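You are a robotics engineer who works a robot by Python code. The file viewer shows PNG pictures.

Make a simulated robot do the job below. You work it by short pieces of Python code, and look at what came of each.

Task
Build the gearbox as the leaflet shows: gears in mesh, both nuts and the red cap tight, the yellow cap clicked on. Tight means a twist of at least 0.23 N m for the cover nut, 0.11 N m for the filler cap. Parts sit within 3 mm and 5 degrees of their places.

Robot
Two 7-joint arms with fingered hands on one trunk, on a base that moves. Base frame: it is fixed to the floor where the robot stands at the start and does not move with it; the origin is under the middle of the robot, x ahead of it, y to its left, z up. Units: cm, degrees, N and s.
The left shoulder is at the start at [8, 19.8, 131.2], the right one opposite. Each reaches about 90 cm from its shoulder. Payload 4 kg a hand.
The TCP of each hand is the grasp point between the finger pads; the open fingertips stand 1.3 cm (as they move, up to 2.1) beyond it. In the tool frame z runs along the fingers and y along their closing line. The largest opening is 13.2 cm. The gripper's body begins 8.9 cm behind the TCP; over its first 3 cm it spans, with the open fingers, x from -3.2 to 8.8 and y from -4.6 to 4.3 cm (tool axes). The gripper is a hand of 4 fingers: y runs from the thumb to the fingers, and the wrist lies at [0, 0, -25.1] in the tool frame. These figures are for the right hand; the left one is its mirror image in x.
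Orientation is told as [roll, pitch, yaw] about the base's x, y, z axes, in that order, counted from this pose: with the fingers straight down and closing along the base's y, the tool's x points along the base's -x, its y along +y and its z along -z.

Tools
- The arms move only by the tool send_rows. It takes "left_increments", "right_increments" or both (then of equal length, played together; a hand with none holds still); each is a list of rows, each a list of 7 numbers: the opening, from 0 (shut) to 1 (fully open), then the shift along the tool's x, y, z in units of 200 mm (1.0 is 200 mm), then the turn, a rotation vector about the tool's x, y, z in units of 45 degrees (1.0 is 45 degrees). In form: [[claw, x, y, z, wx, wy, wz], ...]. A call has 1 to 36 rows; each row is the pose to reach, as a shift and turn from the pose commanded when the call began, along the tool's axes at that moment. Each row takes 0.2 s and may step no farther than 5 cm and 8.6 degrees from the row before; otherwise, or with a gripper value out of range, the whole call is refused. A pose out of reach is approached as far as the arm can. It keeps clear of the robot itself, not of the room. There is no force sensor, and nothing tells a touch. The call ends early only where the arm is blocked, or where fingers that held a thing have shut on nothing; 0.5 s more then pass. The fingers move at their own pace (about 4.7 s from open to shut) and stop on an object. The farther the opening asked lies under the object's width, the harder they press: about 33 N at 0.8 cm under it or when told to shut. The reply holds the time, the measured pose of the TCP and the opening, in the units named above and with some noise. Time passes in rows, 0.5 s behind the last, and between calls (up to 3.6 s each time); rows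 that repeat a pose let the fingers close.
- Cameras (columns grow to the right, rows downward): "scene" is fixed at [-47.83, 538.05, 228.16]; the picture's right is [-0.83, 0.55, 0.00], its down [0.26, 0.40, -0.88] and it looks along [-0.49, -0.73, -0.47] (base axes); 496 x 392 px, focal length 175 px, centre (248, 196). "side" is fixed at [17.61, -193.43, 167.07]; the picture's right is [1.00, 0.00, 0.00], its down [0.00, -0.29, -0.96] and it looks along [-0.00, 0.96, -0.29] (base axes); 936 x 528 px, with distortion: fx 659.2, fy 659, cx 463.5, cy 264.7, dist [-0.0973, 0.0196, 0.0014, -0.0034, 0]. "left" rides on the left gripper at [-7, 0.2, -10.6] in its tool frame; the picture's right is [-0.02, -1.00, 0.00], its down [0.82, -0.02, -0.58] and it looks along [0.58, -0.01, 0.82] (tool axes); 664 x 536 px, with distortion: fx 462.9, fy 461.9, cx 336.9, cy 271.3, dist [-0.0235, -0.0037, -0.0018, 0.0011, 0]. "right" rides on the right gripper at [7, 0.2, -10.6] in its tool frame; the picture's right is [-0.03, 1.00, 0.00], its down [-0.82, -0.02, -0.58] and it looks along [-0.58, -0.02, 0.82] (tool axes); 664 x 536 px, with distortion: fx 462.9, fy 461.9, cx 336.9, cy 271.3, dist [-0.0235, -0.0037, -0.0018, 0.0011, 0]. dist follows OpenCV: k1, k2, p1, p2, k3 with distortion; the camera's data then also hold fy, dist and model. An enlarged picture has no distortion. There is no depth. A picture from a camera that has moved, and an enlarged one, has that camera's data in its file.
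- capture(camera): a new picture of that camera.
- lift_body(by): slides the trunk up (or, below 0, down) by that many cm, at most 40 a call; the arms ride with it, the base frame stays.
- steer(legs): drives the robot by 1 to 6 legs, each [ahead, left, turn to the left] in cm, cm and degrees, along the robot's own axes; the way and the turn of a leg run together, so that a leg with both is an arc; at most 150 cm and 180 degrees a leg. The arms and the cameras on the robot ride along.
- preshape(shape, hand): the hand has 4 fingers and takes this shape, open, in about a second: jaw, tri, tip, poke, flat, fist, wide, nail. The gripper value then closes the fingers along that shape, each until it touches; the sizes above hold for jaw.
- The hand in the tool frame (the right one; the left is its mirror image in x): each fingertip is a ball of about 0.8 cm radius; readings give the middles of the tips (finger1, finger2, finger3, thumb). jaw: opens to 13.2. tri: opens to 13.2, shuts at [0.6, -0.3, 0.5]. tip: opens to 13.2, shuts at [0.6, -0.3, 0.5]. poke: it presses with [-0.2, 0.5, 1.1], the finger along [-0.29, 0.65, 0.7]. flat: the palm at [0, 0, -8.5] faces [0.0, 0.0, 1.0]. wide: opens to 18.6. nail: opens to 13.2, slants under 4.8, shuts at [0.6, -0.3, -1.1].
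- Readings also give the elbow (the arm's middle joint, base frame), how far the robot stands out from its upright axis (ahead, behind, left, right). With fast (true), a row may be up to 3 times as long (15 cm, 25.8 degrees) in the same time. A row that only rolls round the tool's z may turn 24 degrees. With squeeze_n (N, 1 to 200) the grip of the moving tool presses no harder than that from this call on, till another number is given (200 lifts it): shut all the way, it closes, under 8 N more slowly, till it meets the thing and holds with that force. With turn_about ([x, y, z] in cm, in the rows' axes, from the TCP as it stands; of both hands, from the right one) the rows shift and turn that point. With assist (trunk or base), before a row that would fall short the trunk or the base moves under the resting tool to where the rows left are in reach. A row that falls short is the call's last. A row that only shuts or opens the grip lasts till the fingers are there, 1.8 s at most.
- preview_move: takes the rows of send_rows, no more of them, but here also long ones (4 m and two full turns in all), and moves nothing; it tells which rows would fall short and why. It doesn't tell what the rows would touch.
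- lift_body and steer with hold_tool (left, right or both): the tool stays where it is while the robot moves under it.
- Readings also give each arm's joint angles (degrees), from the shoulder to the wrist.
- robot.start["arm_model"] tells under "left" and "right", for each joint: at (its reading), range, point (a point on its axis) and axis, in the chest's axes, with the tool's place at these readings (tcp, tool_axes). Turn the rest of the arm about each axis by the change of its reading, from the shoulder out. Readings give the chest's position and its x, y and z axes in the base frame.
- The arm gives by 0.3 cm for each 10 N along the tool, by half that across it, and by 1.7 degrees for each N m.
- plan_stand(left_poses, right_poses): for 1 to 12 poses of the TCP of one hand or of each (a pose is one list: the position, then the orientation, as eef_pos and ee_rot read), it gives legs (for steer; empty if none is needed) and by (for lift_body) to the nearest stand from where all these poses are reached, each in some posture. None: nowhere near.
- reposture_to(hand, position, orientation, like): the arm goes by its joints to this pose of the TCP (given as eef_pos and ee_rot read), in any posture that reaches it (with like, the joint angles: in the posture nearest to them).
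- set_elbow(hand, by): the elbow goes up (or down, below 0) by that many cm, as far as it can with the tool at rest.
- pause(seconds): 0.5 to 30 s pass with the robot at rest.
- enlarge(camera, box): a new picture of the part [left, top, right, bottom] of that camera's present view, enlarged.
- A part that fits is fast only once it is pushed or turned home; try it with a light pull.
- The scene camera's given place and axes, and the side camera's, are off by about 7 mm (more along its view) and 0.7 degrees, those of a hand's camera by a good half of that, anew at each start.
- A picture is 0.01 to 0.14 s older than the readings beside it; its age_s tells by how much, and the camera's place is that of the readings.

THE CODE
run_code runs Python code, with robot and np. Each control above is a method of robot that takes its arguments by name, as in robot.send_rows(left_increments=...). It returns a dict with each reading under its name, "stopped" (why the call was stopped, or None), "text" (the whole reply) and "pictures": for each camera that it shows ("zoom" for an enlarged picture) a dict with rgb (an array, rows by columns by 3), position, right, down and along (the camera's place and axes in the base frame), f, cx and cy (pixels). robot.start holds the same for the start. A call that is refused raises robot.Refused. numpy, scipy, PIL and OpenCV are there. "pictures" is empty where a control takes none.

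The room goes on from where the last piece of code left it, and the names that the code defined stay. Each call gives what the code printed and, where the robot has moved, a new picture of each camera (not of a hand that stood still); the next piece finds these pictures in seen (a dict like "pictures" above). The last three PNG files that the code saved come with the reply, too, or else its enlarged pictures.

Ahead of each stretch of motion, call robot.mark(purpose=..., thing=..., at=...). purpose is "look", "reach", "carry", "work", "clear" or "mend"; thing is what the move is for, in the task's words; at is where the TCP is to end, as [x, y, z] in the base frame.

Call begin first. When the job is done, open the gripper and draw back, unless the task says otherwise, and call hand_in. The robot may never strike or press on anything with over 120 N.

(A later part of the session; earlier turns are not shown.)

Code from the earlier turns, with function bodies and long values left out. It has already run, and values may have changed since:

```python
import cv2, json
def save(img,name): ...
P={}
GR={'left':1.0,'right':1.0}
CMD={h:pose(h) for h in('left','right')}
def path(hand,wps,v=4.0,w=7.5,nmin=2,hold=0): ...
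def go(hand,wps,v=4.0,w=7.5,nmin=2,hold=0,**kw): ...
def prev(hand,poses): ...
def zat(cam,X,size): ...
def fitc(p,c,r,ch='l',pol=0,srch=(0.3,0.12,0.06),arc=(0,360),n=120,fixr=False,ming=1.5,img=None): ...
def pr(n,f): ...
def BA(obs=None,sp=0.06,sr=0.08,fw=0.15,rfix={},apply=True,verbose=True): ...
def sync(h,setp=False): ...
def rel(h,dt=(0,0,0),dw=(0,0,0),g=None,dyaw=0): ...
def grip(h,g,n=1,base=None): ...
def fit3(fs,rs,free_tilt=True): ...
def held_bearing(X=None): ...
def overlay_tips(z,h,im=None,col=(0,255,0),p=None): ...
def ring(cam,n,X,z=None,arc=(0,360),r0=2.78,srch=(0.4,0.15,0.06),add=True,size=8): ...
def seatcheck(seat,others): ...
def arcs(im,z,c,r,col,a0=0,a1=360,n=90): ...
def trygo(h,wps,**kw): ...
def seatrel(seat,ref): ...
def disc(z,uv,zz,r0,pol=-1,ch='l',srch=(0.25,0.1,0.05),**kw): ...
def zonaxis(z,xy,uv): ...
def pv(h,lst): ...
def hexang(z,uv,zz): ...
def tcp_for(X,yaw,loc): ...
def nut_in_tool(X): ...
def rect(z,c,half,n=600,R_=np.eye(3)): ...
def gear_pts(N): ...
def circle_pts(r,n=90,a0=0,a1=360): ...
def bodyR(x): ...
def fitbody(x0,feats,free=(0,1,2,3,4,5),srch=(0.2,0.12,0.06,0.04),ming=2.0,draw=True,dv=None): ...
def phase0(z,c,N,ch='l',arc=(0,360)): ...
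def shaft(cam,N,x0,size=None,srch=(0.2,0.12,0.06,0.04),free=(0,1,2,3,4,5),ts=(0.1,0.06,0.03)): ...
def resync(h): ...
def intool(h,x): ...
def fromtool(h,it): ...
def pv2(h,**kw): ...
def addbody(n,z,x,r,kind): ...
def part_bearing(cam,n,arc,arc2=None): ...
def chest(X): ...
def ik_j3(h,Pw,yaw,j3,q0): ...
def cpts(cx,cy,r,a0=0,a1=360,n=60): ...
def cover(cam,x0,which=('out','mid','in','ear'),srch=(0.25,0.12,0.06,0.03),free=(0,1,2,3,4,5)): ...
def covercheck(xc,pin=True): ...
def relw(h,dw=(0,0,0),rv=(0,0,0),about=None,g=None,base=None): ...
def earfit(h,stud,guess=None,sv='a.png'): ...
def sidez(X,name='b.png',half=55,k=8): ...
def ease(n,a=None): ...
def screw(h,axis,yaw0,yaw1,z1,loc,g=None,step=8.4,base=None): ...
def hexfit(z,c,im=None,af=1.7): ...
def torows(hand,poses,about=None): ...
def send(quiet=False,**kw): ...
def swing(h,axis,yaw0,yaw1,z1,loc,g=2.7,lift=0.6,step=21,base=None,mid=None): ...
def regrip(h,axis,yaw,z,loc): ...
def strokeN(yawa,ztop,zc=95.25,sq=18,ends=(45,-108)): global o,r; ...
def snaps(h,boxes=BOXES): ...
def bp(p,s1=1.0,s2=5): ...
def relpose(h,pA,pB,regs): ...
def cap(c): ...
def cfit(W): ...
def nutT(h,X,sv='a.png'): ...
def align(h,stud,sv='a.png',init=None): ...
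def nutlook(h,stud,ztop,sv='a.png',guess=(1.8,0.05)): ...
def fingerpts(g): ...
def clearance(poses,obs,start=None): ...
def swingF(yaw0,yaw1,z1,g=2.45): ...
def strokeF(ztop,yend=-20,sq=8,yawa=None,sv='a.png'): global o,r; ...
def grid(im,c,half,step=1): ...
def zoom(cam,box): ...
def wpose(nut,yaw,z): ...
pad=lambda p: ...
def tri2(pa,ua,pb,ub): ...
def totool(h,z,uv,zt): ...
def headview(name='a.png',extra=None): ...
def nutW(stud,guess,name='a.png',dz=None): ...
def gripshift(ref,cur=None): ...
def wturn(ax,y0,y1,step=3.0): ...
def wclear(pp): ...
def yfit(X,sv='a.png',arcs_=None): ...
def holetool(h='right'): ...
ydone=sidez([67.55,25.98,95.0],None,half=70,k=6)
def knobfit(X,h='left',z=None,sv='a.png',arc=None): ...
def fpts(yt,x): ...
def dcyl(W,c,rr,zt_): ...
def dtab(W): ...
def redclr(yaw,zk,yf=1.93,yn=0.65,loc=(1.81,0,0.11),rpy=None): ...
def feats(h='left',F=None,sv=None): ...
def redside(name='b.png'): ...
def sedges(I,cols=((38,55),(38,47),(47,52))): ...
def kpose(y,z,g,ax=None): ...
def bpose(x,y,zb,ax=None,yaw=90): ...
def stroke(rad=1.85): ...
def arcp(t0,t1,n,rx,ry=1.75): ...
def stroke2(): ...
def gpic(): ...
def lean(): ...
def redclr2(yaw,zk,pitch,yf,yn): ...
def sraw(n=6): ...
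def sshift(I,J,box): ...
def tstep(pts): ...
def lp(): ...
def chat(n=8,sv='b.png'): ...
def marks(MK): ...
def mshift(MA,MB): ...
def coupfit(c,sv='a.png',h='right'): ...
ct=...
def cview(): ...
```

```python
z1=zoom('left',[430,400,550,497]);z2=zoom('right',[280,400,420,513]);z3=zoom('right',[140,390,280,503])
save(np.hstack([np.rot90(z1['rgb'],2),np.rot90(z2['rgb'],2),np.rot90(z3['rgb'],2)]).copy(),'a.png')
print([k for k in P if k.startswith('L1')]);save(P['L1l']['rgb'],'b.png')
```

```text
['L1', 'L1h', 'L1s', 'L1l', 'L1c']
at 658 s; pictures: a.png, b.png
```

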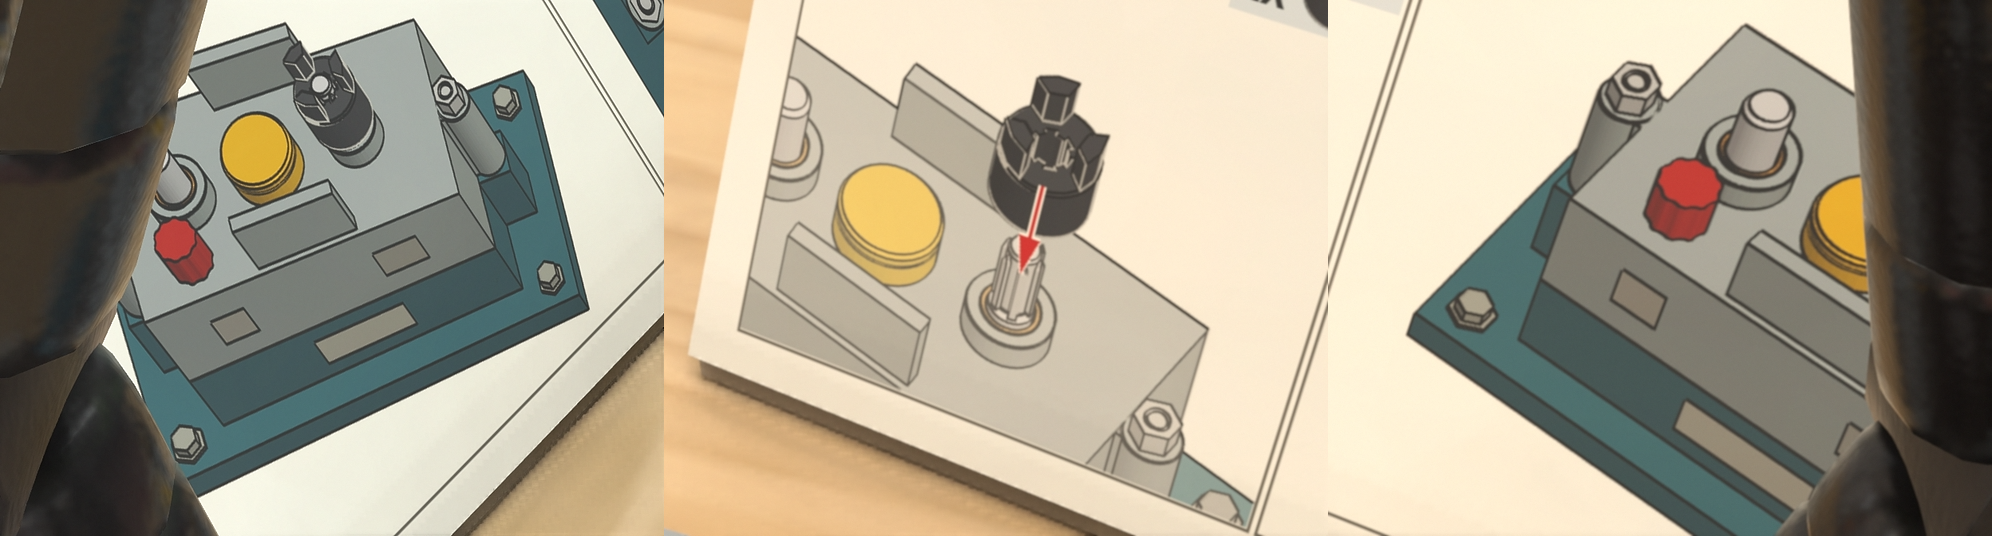

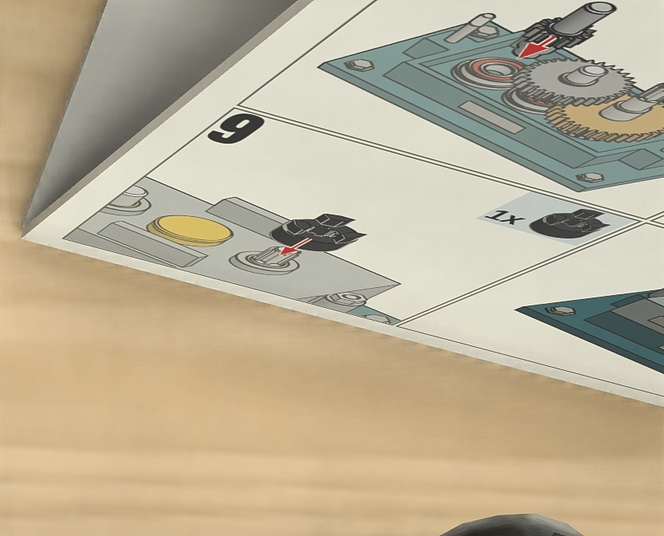

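```python
c1=sidez([67.19,19.95,96.5],None,half=60,k=7)
r=go('right',[rel('right',dw=(0,0,-0.35))],v=0.2)
c2=sidez([67.19,19.95,96.5],None,half=60,k=7);save(np.hstack([c1,c2]),'b.png')
```

```text
t 658.4 stopped None chest [22.63, 27.69, 140.62] [0.0005, 0.0005, 1.0]
right [67.18, 19.77, 96.62] [0.1, -0.3, 20.9] w 2.86 q [-21.8, -15.5, 59.9, 64.7, 126.3, 139.8, 33.4]
   cmd [67.26 19.8  96.  ] [ 0.     0.    21.164] tips [[1.81, 1.78, 0.31], [-1.77, 1.77, 0.44], [-1.73, -1.88, 0.31], [1.9, -1.96, 0.36]]
at 658 s; pictures: scene, side, b.png
```

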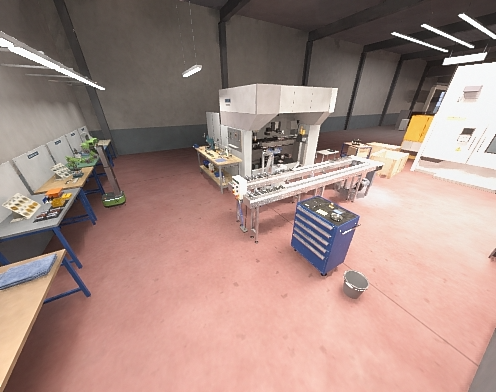

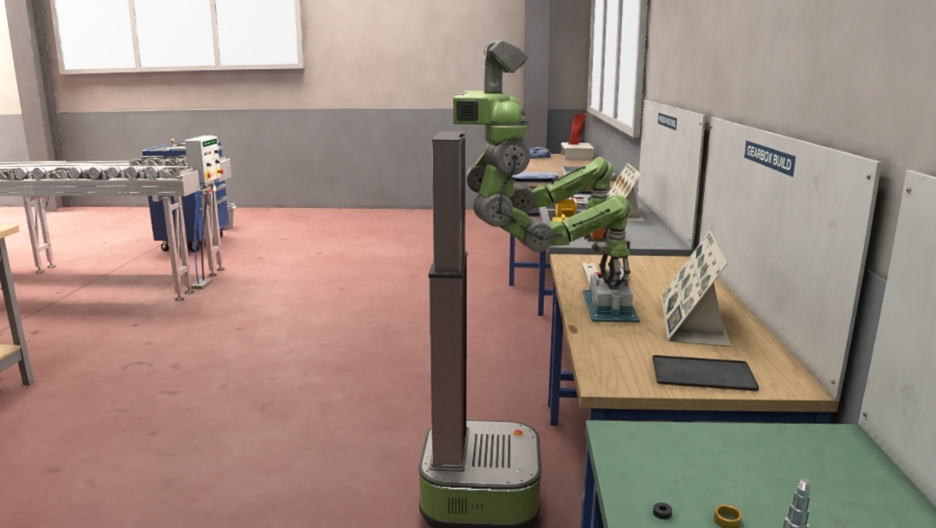

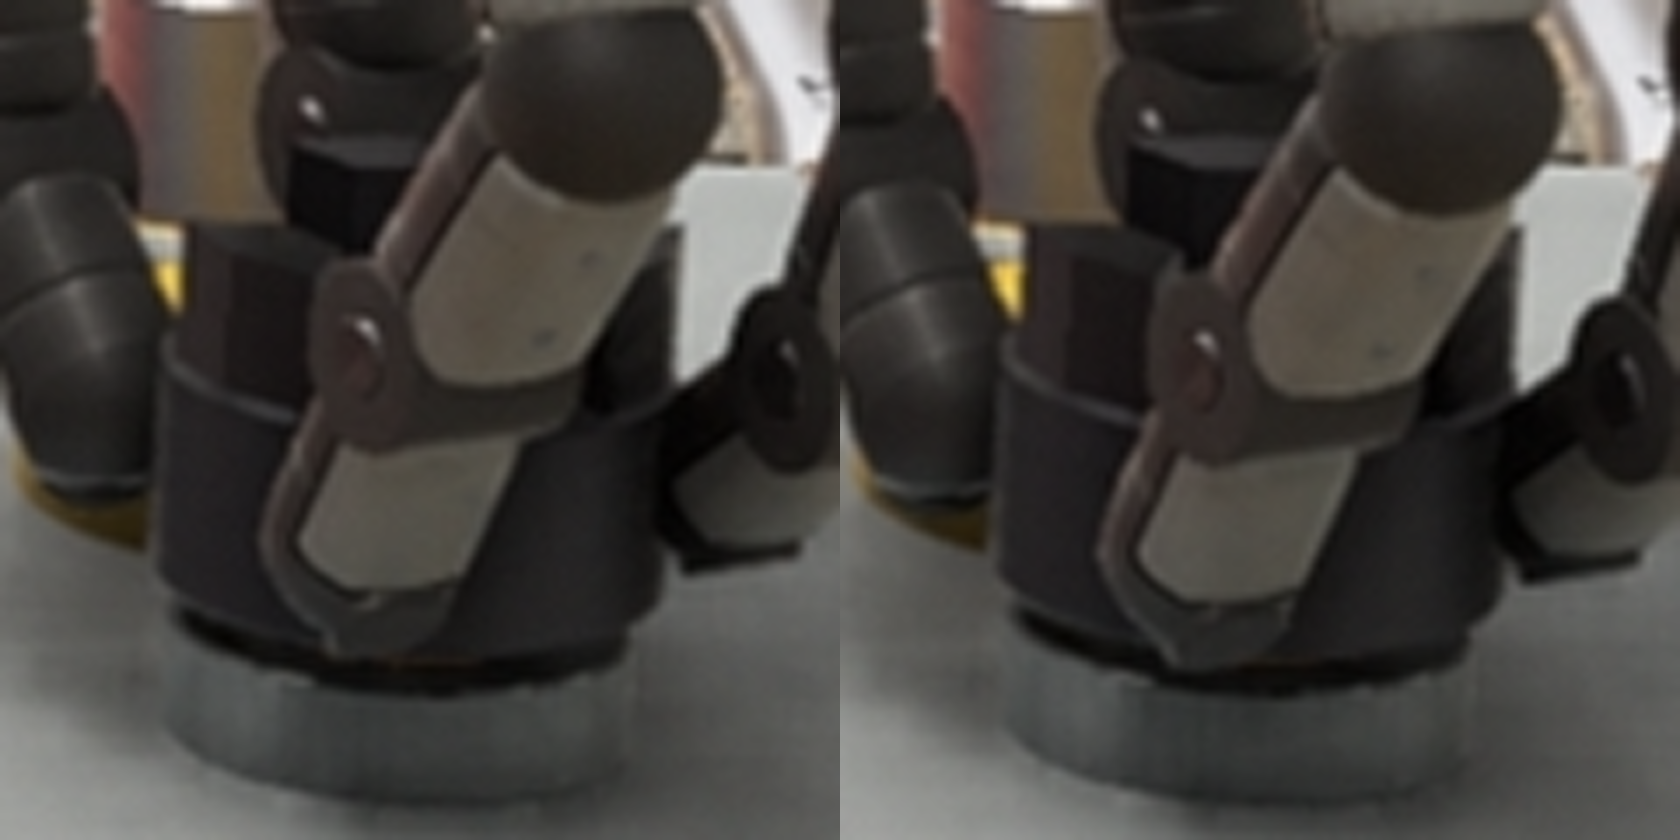

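```python
p0,R0_=CMD['right'];robot.mark(purpose='clear',thing='coupling',at=[63,6,105])
A=[(p0+[0,0,0.55],R0_,0)]+[(p0+[0,0,0.6],R0_,4.0/13.2)]*2+[(p0+[0,0,1.4],R0_,4.0/13.2),(p0+[0,0,3.0],R0_,4.0/13.2)]
sv=(CMD['right'],GR['right']);CMD['right']=(p0+[0,0,4.0],R0_);GR['right']=4.0/13.2
B=path('right',[([66.8,18.3,103],22,5.5),([63,6,105],30,8)],v=3.0);CMD['right'],GR['right']=sv
prev('right',A+B);print([np.round(x[0],1) for x in B])
r=send(right=A+B,squeeze_n=200)
sidez([66.5,25,95],'a.png',half=150,k=3)
zl=zat('left',[67.0,26,94.5],30);save(cv2.resize(zl['rgb'],None,fx=1.6,fy=1.6),'b.png')
o30=knobfit([64.3,32.35,95.25],sv=None)
yf=sidez([67.55,25.98,95.0],None,half=70,k=6);save(np.hstack([ydone,yf]),'c.png')
```

```text
13 rows every row is in reach
right fingertips at the last pose, as now bent (base frame): [[60.5, 6.7, 104.7], [63.6, 8.5, 104.5], [65.4, 5.4, 104.6], [62.4, 3.4, 104.6]]
[array([ 67.2,  19.6, 100.7]), array([ 66.9,  18.6, 102.7]), array([ 66.4,  17. , 103.6]), array([ 65.8,  14.9, 104.2]), array([ 65. ,  12.4, 104.6]), array([ 64.1,   9.4, 104.9]), array([ 63.3,   6.9, 105. ]), array([ 63.,   6., 105.])]
t 662.3 stopped None chest [22.7, 27.54, 140.65] [0.0014, 0.0, 1.0]
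right [62.76, 5.93, 105.01] [0.1, 0.1, 30.0] w 7.84 q [-1.2, -40.0, 91.4, 64.5, 112.9, 156.3, -9.6]
   cmd [ 63.   6. 105.] [ 0.  0. 30.] tips [[1.81, 4.84, 0.56], [-1.78, 4.79, 0.49], [-1.77, -4.81, 0.55], [1.85, -4.8, 0.54]]
knob [64.323 32.414 95.25 ] r 1.256 amp 0.052 ridge 19.5 n 180 in tool [13.356  4.081  9.866] yaw 100.15147097773492
at 662 s; pictures: scene, right, side, a.png, b.png, c.png
```

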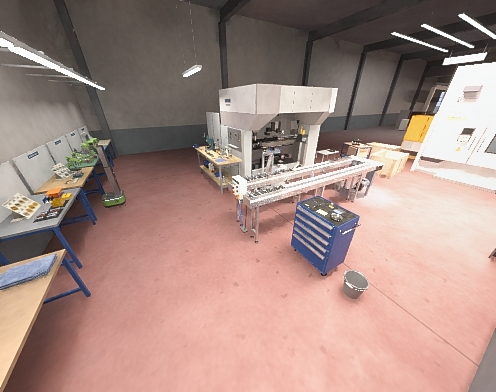

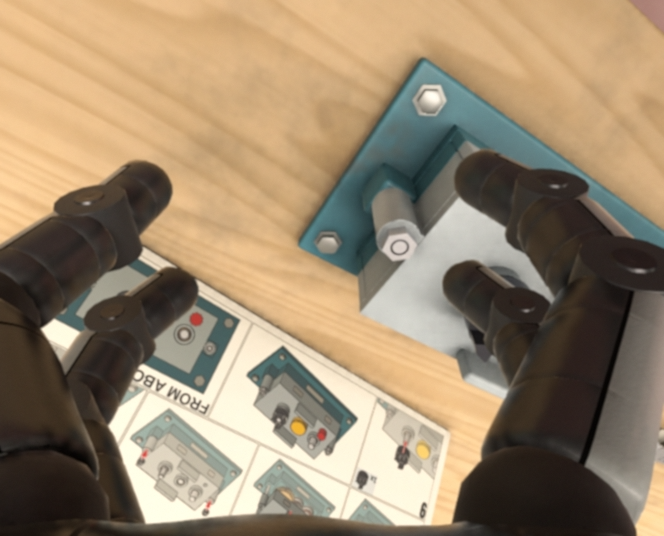

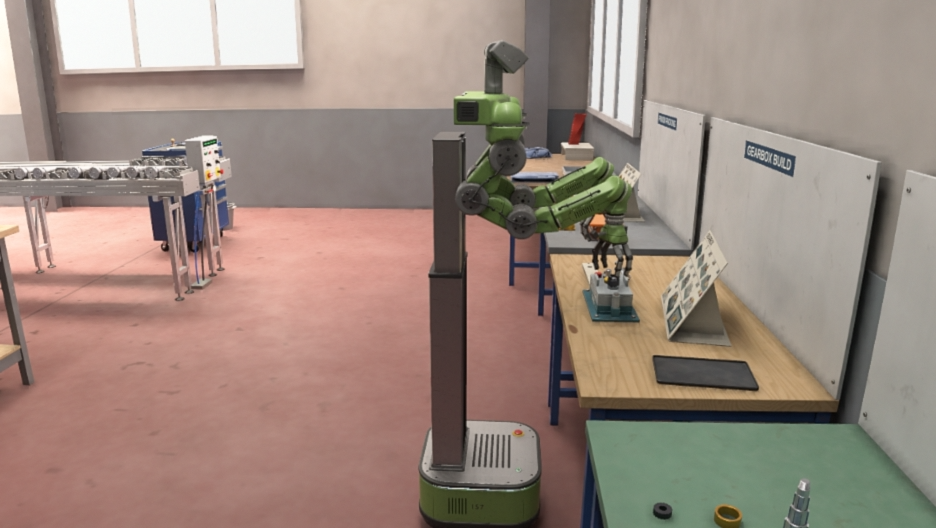

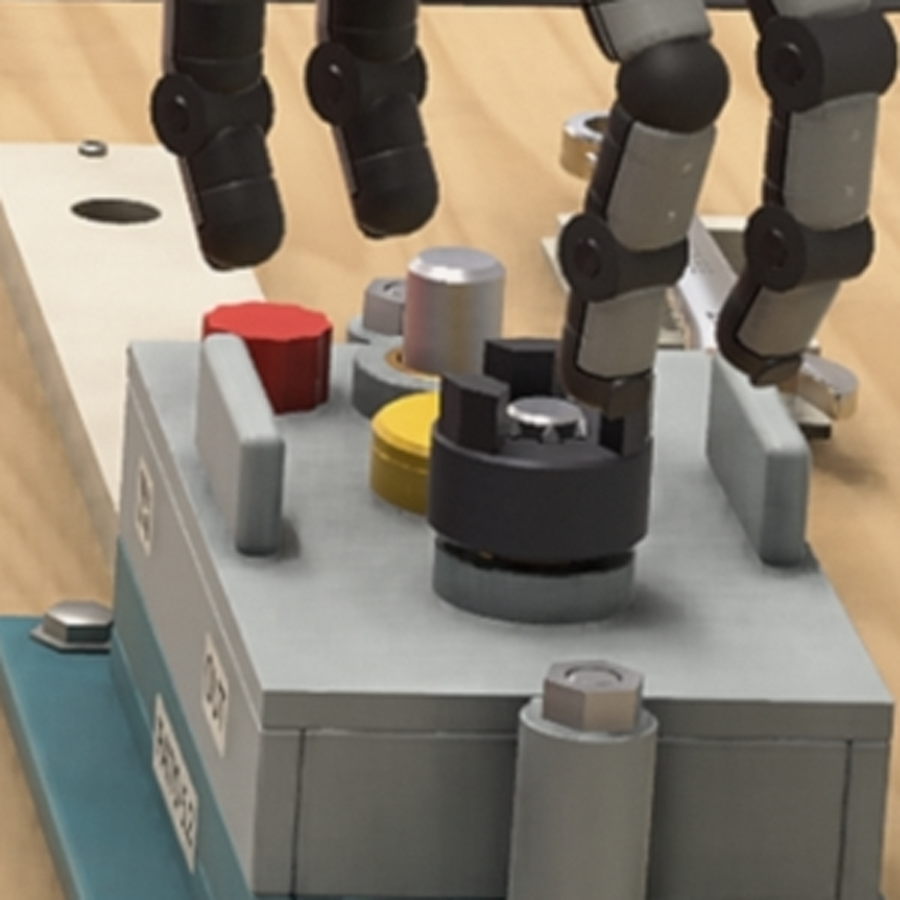

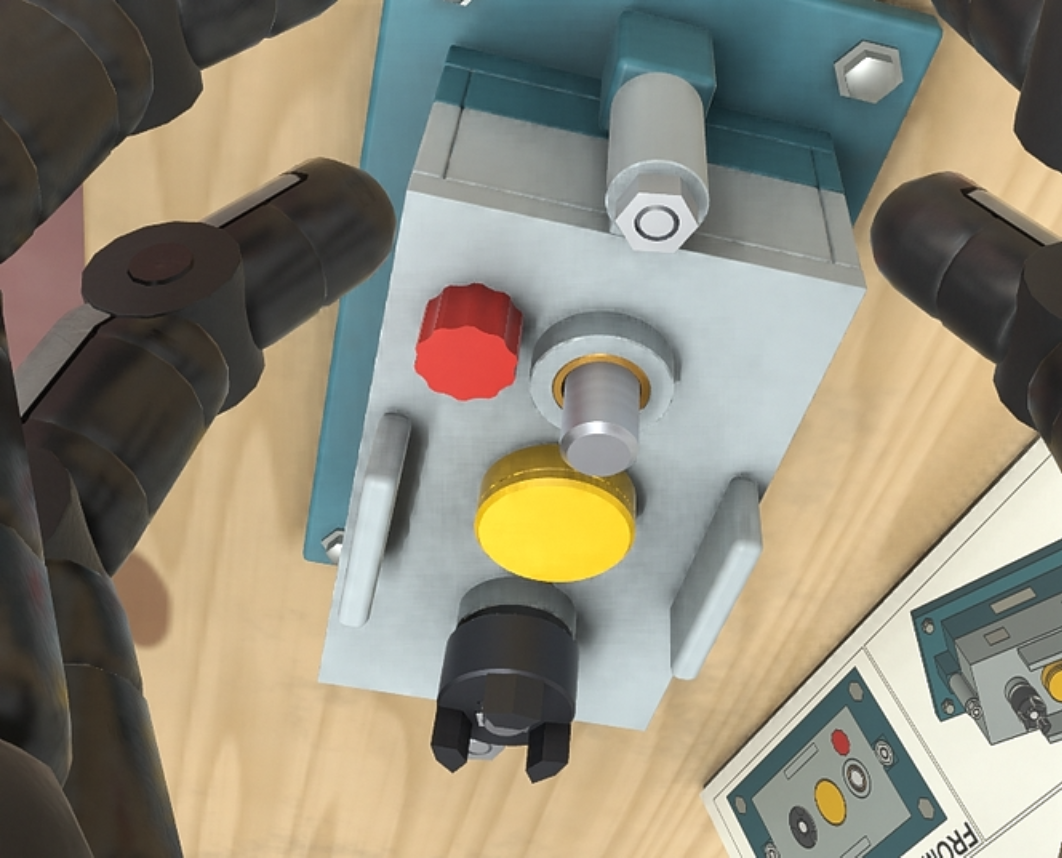

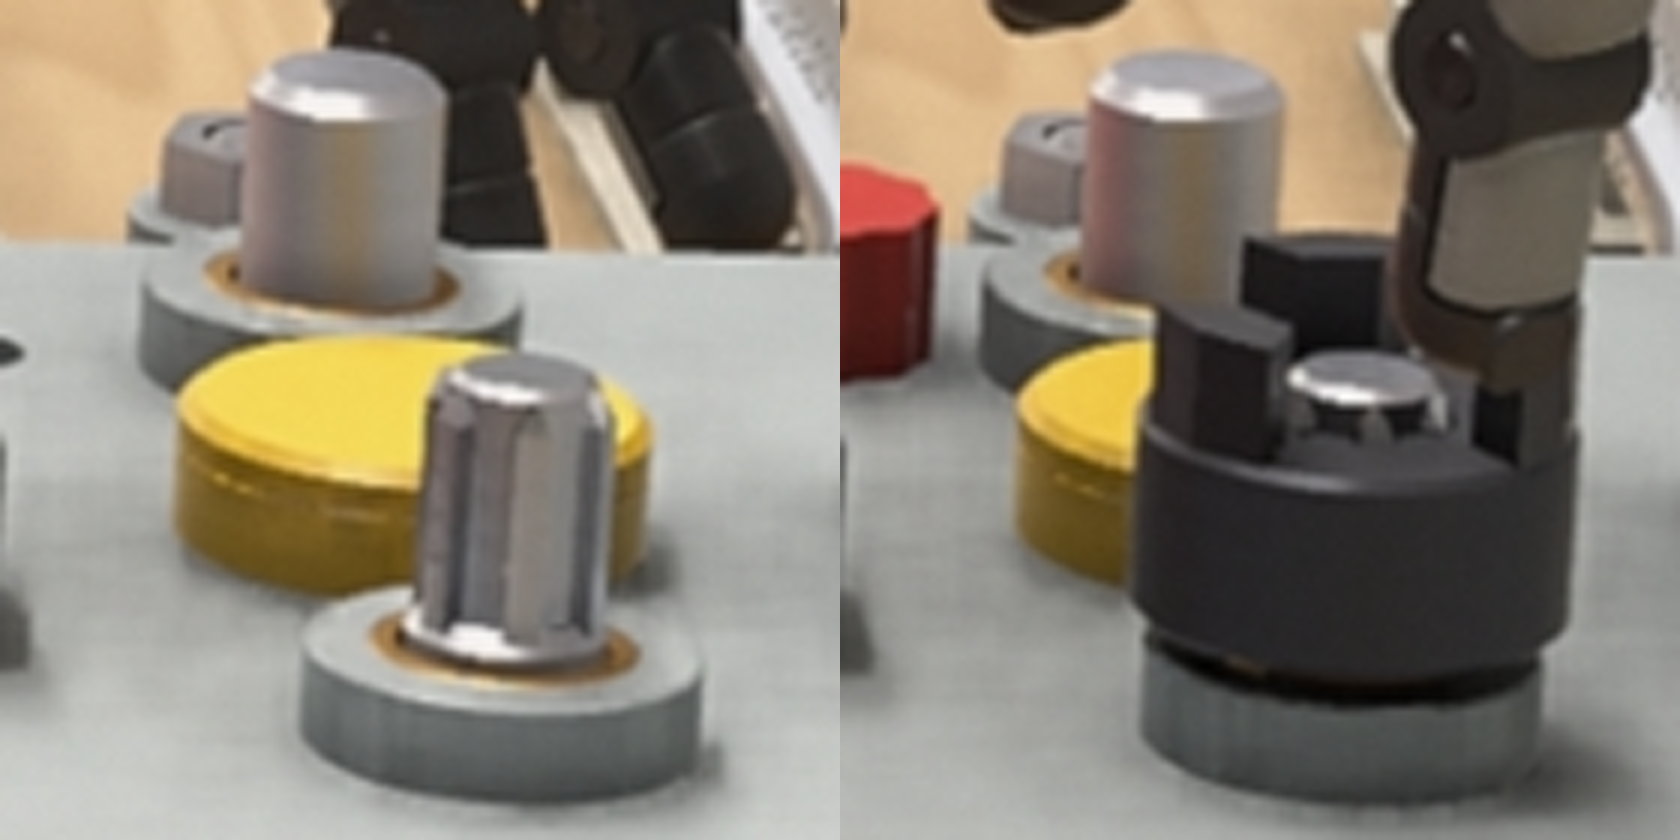

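Request:
hand_in()

```text
Handed in.
```

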